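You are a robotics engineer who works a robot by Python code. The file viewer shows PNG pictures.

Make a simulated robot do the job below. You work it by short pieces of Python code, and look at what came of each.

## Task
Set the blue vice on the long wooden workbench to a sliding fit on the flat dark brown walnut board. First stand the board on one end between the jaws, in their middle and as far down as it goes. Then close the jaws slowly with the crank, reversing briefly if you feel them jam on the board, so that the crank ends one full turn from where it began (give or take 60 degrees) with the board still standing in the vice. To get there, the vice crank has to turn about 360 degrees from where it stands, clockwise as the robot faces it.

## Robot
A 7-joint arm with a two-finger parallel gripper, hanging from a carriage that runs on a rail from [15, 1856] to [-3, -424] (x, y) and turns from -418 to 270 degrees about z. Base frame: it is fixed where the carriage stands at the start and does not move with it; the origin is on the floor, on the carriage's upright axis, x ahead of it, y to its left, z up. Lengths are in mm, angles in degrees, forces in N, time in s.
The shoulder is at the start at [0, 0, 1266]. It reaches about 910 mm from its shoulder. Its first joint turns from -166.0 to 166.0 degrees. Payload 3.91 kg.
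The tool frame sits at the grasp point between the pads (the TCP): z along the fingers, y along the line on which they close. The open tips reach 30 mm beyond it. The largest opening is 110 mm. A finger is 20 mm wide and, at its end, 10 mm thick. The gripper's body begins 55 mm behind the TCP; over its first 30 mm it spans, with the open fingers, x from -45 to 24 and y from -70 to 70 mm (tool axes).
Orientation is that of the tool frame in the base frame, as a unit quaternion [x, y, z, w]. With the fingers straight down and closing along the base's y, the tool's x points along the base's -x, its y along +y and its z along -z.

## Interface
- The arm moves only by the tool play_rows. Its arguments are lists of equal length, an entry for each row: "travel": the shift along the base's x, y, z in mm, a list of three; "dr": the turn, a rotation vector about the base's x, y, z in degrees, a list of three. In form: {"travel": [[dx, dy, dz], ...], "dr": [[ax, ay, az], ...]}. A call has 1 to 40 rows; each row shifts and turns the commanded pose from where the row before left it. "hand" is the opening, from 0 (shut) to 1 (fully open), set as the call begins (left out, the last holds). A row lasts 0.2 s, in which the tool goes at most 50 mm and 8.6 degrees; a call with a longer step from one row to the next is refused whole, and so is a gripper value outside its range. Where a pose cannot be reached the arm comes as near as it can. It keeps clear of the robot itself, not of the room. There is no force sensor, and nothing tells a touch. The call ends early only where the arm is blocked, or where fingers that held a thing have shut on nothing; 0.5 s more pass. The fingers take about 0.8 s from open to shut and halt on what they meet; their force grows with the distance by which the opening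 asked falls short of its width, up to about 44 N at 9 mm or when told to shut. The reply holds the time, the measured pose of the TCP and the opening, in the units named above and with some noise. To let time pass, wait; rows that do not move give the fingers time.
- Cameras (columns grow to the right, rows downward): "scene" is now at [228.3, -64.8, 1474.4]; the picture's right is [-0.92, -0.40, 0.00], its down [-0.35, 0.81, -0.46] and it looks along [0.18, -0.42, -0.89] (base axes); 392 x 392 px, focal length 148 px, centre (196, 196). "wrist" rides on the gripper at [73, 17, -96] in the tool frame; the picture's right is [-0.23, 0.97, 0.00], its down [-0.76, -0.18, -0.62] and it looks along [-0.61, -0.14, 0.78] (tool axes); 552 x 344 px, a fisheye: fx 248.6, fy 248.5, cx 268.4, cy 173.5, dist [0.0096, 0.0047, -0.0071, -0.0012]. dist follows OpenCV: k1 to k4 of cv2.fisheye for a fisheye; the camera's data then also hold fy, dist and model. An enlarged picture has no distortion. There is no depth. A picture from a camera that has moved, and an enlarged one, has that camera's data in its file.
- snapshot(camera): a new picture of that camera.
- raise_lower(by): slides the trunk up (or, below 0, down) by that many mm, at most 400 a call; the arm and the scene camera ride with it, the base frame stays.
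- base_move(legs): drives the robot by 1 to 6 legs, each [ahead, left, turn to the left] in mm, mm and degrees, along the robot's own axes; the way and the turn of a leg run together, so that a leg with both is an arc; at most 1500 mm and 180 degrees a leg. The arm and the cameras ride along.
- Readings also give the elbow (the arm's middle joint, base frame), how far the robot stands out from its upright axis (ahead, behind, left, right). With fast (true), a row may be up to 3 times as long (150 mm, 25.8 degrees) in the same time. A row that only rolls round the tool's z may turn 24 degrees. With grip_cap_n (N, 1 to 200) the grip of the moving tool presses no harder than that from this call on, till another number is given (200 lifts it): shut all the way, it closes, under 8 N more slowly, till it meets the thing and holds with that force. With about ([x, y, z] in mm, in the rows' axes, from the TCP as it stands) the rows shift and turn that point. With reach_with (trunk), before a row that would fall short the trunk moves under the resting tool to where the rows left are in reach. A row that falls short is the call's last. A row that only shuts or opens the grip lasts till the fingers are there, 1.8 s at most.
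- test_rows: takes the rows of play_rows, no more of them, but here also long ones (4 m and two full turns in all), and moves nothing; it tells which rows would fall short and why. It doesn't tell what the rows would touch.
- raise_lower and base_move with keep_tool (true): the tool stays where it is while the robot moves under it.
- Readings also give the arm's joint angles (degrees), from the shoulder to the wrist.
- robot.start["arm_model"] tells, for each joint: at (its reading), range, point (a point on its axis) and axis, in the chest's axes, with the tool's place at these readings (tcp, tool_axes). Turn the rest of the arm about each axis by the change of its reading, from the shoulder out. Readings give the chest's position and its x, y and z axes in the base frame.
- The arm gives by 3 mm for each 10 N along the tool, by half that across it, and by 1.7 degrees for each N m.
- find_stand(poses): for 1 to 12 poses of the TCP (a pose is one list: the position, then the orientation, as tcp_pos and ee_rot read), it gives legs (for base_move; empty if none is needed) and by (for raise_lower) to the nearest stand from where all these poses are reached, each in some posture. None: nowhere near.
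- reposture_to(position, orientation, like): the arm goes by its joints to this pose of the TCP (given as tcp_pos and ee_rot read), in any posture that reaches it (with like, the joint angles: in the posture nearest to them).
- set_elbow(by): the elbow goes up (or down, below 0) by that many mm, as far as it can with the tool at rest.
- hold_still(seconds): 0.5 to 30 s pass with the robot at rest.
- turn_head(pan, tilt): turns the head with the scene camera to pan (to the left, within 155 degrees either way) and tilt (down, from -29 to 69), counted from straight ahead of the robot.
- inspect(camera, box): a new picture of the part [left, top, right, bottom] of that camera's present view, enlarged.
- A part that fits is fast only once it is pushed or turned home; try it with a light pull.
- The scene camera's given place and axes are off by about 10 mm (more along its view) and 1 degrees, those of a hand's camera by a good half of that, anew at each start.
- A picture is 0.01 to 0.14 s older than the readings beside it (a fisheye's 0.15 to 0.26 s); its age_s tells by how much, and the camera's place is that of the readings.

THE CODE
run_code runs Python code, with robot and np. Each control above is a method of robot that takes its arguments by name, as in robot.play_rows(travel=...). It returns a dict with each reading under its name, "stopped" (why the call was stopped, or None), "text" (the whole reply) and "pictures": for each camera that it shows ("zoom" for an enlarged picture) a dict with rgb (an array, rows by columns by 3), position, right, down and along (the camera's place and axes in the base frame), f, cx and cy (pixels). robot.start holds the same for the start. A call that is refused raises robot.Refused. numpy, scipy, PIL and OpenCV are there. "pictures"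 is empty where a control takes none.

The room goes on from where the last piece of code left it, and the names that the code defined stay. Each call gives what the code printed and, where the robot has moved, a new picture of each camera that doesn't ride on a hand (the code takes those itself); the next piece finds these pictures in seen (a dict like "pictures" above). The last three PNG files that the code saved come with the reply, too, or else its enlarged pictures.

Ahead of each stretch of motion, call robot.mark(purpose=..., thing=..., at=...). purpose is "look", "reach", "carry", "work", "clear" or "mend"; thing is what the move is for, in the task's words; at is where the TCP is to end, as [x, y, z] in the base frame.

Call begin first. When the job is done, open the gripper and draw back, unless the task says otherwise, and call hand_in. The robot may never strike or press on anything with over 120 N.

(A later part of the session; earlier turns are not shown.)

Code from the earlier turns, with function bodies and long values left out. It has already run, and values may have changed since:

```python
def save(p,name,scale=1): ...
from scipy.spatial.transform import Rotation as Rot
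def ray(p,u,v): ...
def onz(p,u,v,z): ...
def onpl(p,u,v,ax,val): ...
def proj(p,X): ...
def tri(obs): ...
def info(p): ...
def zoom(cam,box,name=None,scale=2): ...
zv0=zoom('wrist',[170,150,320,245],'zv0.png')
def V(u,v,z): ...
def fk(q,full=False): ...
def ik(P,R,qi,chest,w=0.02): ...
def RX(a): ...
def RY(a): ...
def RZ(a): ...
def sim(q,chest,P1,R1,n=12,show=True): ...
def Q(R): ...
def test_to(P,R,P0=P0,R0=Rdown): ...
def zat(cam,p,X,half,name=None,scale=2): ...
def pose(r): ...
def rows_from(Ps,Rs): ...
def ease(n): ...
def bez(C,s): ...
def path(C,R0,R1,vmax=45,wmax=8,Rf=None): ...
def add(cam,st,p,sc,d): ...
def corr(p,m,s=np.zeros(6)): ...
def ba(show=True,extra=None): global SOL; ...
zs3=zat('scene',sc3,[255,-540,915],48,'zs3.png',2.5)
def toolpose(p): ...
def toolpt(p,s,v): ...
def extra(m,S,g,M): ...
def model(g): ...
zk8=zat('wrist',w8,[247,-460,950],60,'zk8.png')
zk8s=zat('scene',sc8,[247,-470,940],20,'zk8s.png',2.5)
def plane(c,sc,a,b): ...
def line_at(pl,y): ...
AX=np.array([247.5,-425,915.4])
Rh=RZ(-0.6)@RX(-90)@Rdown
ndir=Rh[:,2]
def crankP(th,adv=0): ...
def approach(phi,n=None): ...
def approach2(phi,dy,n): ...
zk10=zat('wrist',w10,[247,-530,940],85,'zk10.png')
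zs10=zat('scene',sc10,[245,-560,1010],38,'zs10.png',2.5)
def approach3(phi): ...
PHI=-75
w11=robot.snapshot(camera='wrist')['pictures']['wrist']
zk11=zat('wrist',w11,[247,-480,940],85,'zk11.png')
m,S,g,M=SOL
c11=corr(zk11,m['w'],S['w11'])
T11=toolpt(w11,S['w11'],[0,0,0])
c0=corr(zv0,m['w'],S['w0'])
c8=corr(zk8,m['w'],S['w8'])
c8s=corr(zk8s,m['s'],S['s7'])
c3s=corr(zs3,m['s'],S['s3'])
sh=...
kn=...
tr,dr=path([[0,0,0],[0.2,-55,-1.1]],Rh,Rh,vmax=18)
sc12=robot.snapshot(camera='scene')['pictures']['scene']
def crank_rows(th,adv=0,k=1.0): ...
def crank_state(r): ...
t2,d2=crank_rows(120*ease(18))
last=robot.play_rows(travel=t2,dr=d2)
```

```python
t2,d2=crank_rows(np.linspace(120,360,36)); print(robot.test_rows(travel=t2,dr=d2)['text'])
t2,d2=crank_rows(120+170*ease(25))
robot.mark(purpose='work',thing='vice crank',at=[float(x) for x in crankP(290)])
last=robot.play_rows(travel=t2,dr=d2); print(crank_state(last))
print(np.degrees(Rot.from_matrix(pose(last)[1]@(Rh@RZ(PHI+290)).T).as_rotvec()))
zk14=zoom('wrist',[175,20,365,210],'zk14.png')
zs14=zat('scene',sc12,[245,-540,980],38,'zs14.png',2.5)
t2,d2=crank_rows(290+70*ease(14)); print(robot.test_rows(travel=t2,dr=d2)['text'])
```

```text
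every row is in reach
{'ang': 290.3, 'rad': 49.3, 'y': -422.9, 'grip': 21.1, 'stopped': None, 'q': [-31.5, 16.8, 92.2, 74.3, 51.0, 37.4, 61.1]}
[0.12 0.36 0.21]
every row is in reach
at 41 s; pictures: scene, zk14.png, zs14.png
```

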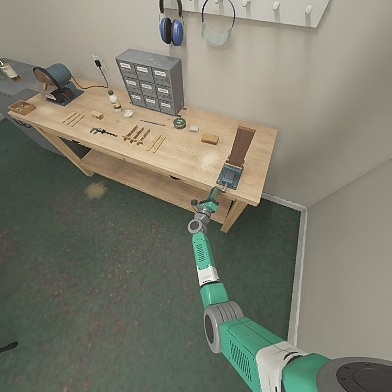

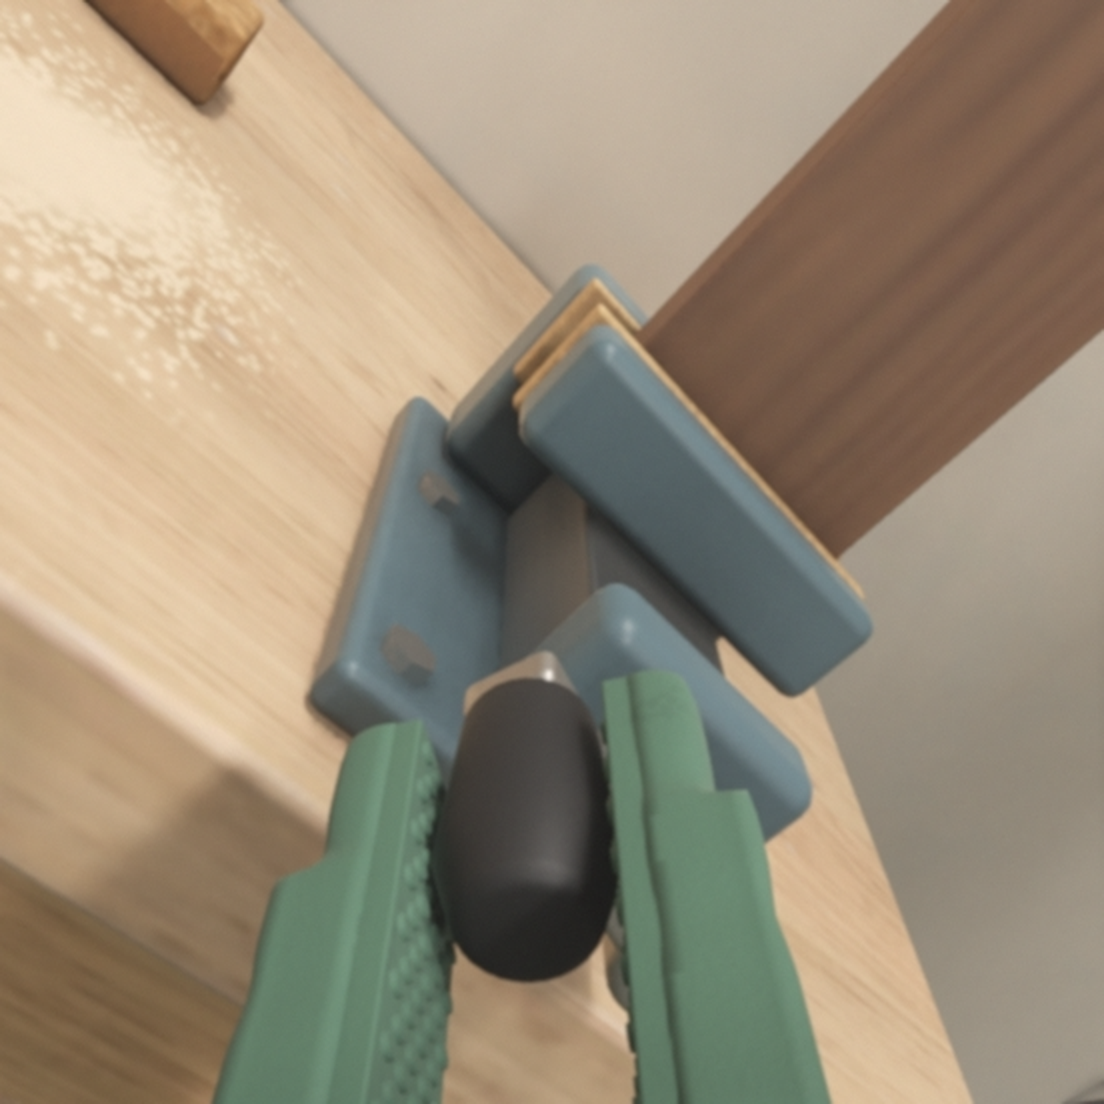

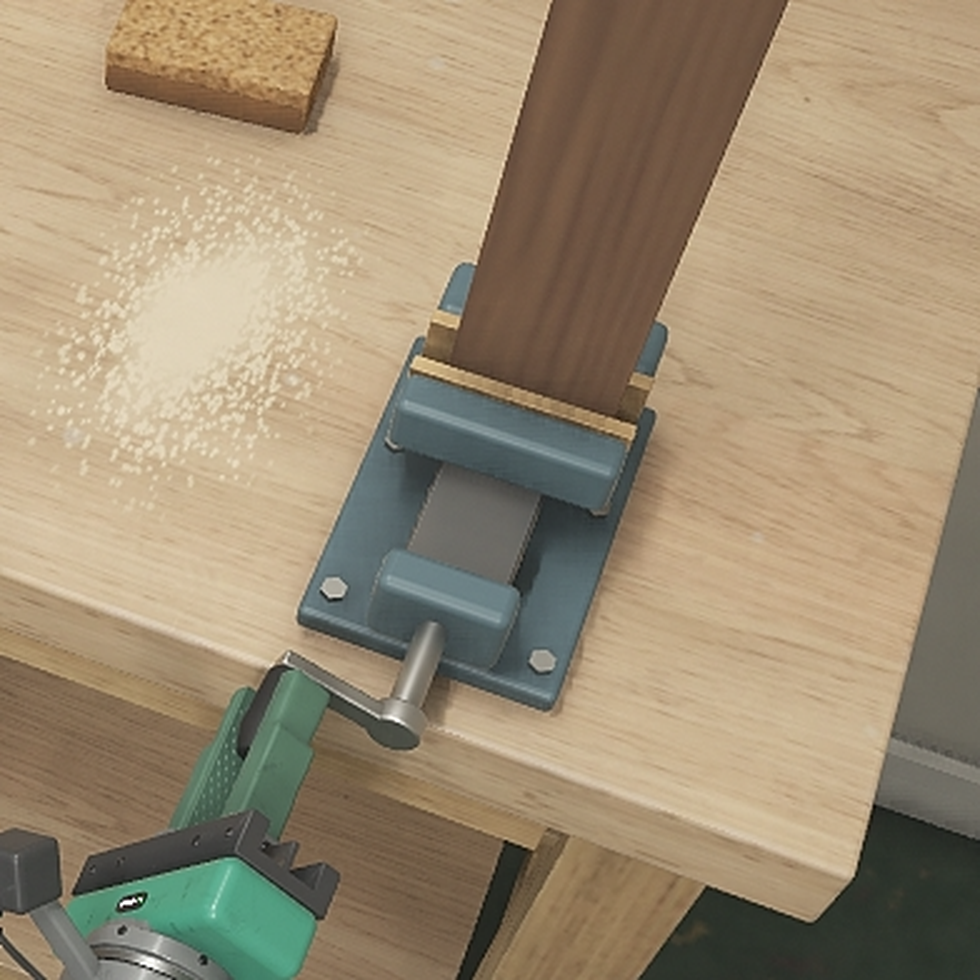

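```python
robot.mark(purpose='work',thing='vice crank',at=[float(x) for x in crankP(360)])
last=robot.play_rows(travel=t2,dr=d2); print(crank_state(last))
print(np.degrees(Rot.from_matrix(pose(last)[1]@(Rh@RZ(PHI+360)).T).as_rotvec()))
zk15=zoom('wrist',[175,20,365,210],'zk15.png')
zs15=zat('scene',sc12,[245,-540,980],38,'zs15.png',2.5)
tr,dr=path([[0,0,0],-ndir*130],Rh,Rh,vmax=35); print(robot.test_rows(travel=tr,dr=dr)['text'])
```

```text
{'ang': 0.9, 'rad': 50.3, 'y': -423.7, 'grip': 21.1, 'stopped': None, 'q': [-57.3, 14.0, 116.5, 87.9, 64.6, 33.6, 120.1]}
[-0.06  0.   -0.27]
every row is in reach
at 44 s; pictures: scene, zk15.png, zs15.png
```

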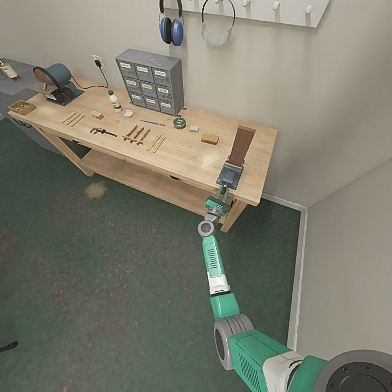

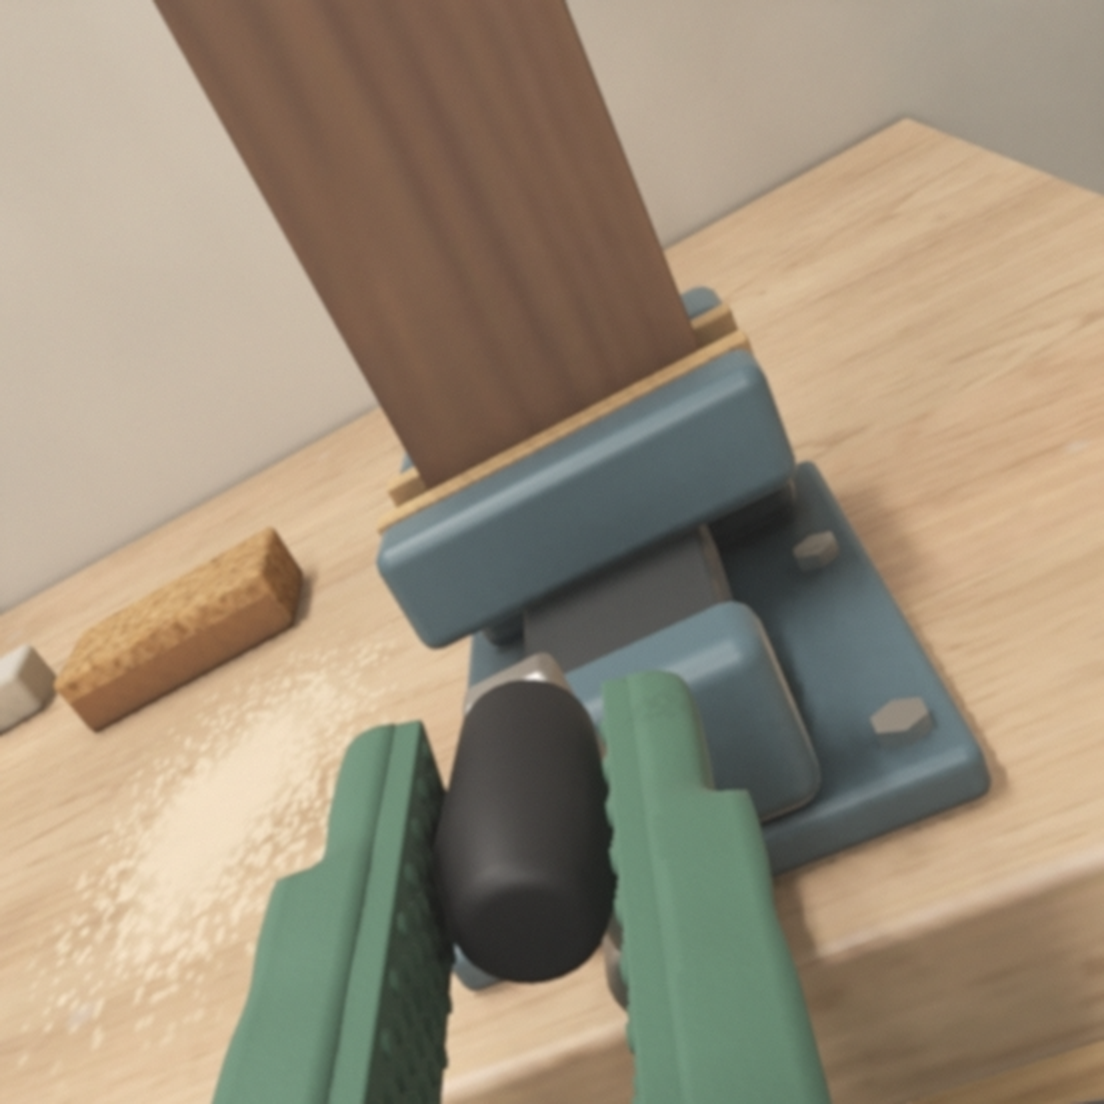

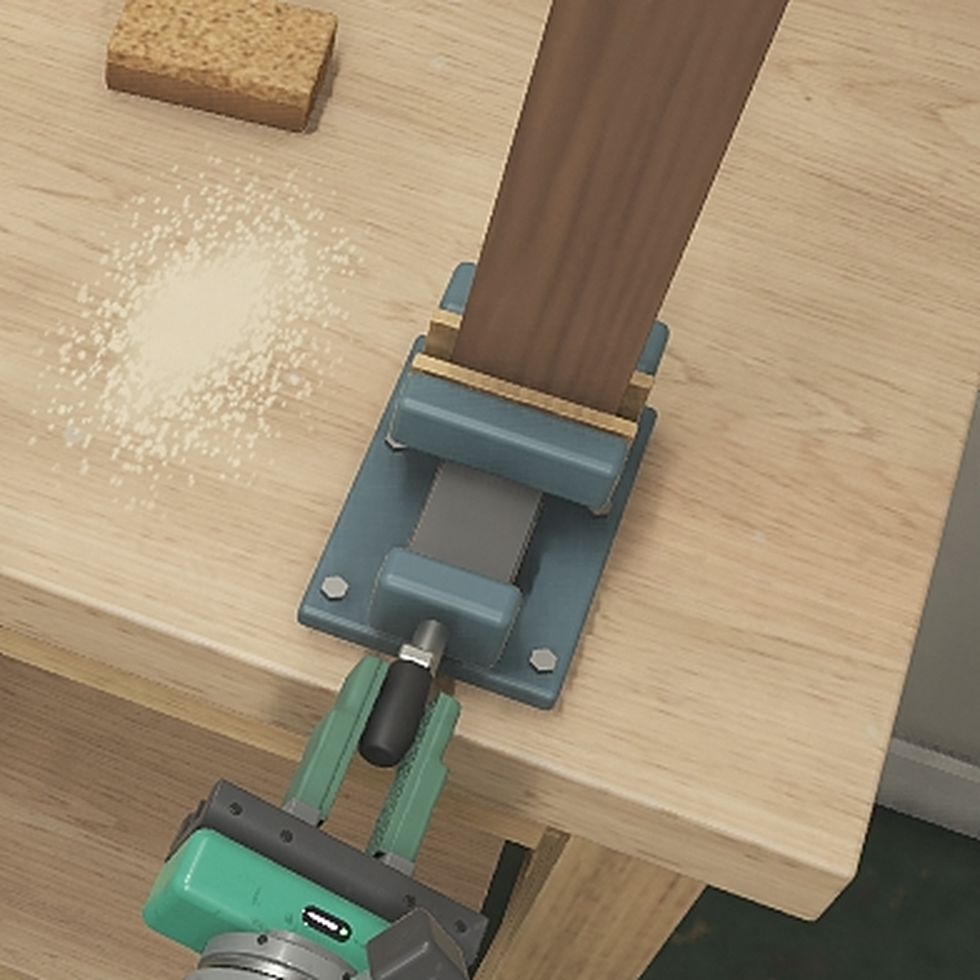

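```python
robot.mark(purpose='clear',thing='vice crank',at=[float(x) for x in crankP(360)-ndir*130])
last=robot.play_rows(travel=[[0,0,0]]*2+tr,dr=[[0,0,0]]*2+dr,hand=1); print(last['text'])
w16=robot.snapshot(camera='wrist')['pictures']['wrist']
zk16=zat('wrist',w16,[247,-520,980],85,'zk16.png')
zs16=zat('scene',sc12,[245,-580,1050],45,'zs16.png',2.5)
zo16=zoom('scene',[0,50,280,250],'zo16.png',2.5)
```

```text
time_s: 47.7
tcp_pos: [248.0, -294.1, 966.5]
ee_rot: [-0.427, 0.564, -0.559, -0.433]
grip_width: 110.0
joint angles: [-79.0, 31.2, 135.9, 98.8, 49.0, 36.7, 128.6]
elbow: [57.8, 174.6, 1081.7]
joints allow a turn about the tool's z of: [50.0, -360.0]
trunk travel left (down, up): [-322.0, 258.0]
robot x, y, heading: [-2.7, 19.7, 0.2]
stands out: [320.0, 94.0, 234.0, 345.0]
chest position: [-0.3, 21.0, 1399.6]
chest axes: [[1.0, -0.0013, 0.0], [0.0013, 1.0, -0.0001], [0.0, 0.0001, 1.0]]
head pan, tilt: [-66.4, 62.5]
at 48 s; pictures: scene, zk16.png, zs16.png, zo16.png
```

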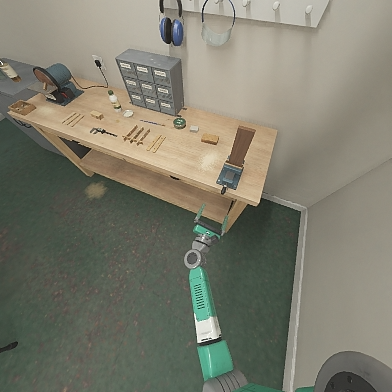

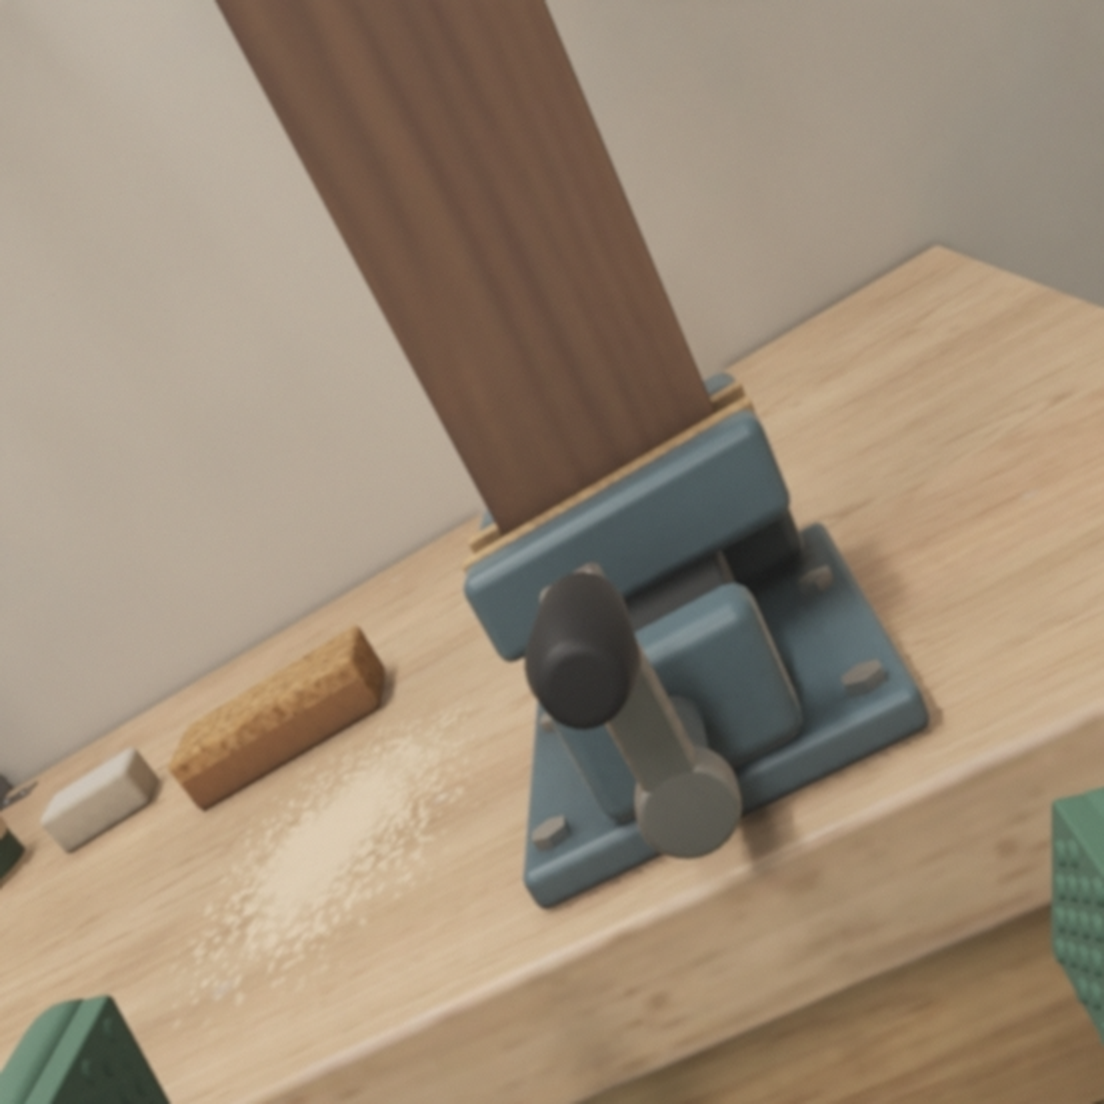

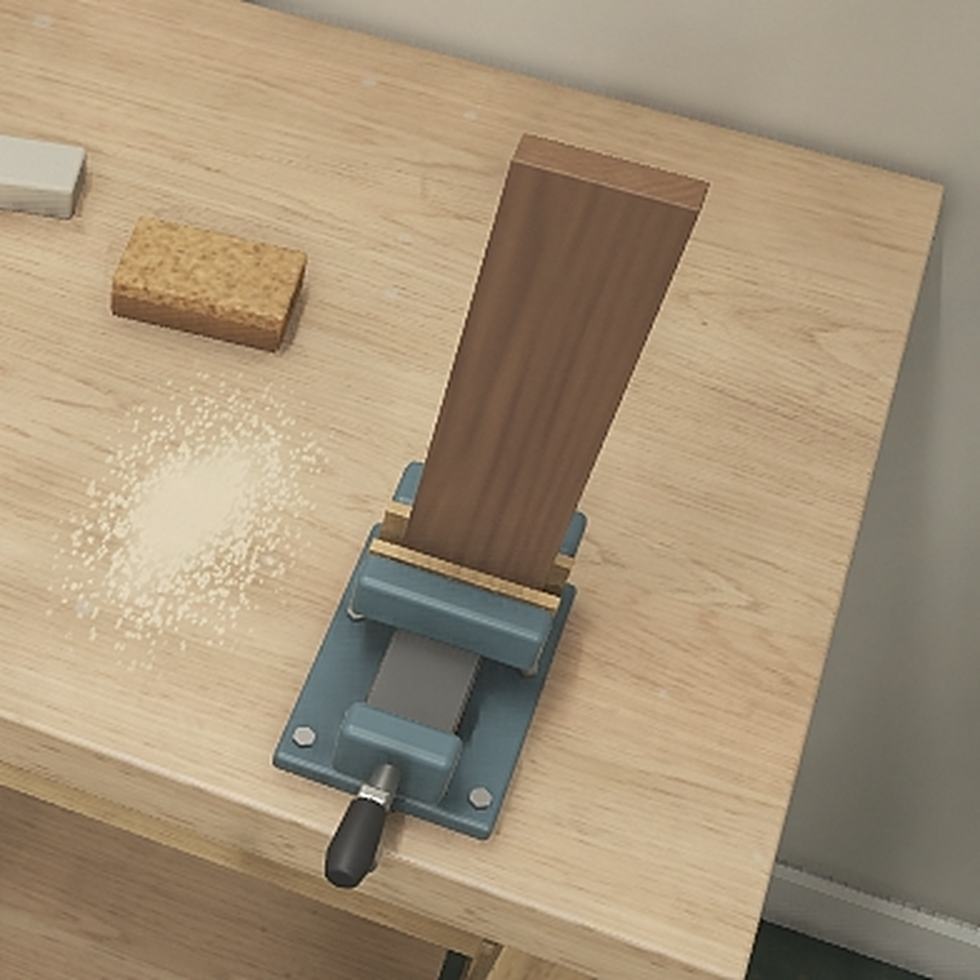

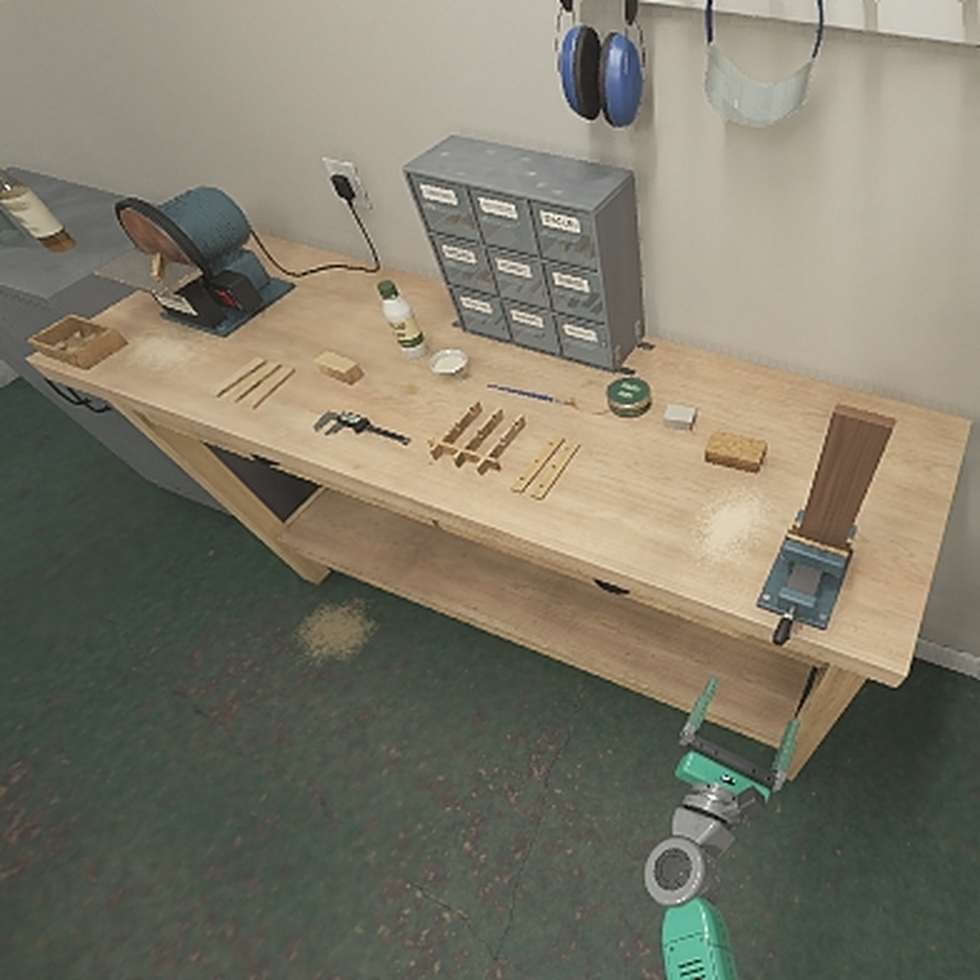

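Request:
hand_in()

```text
Handed in.
```

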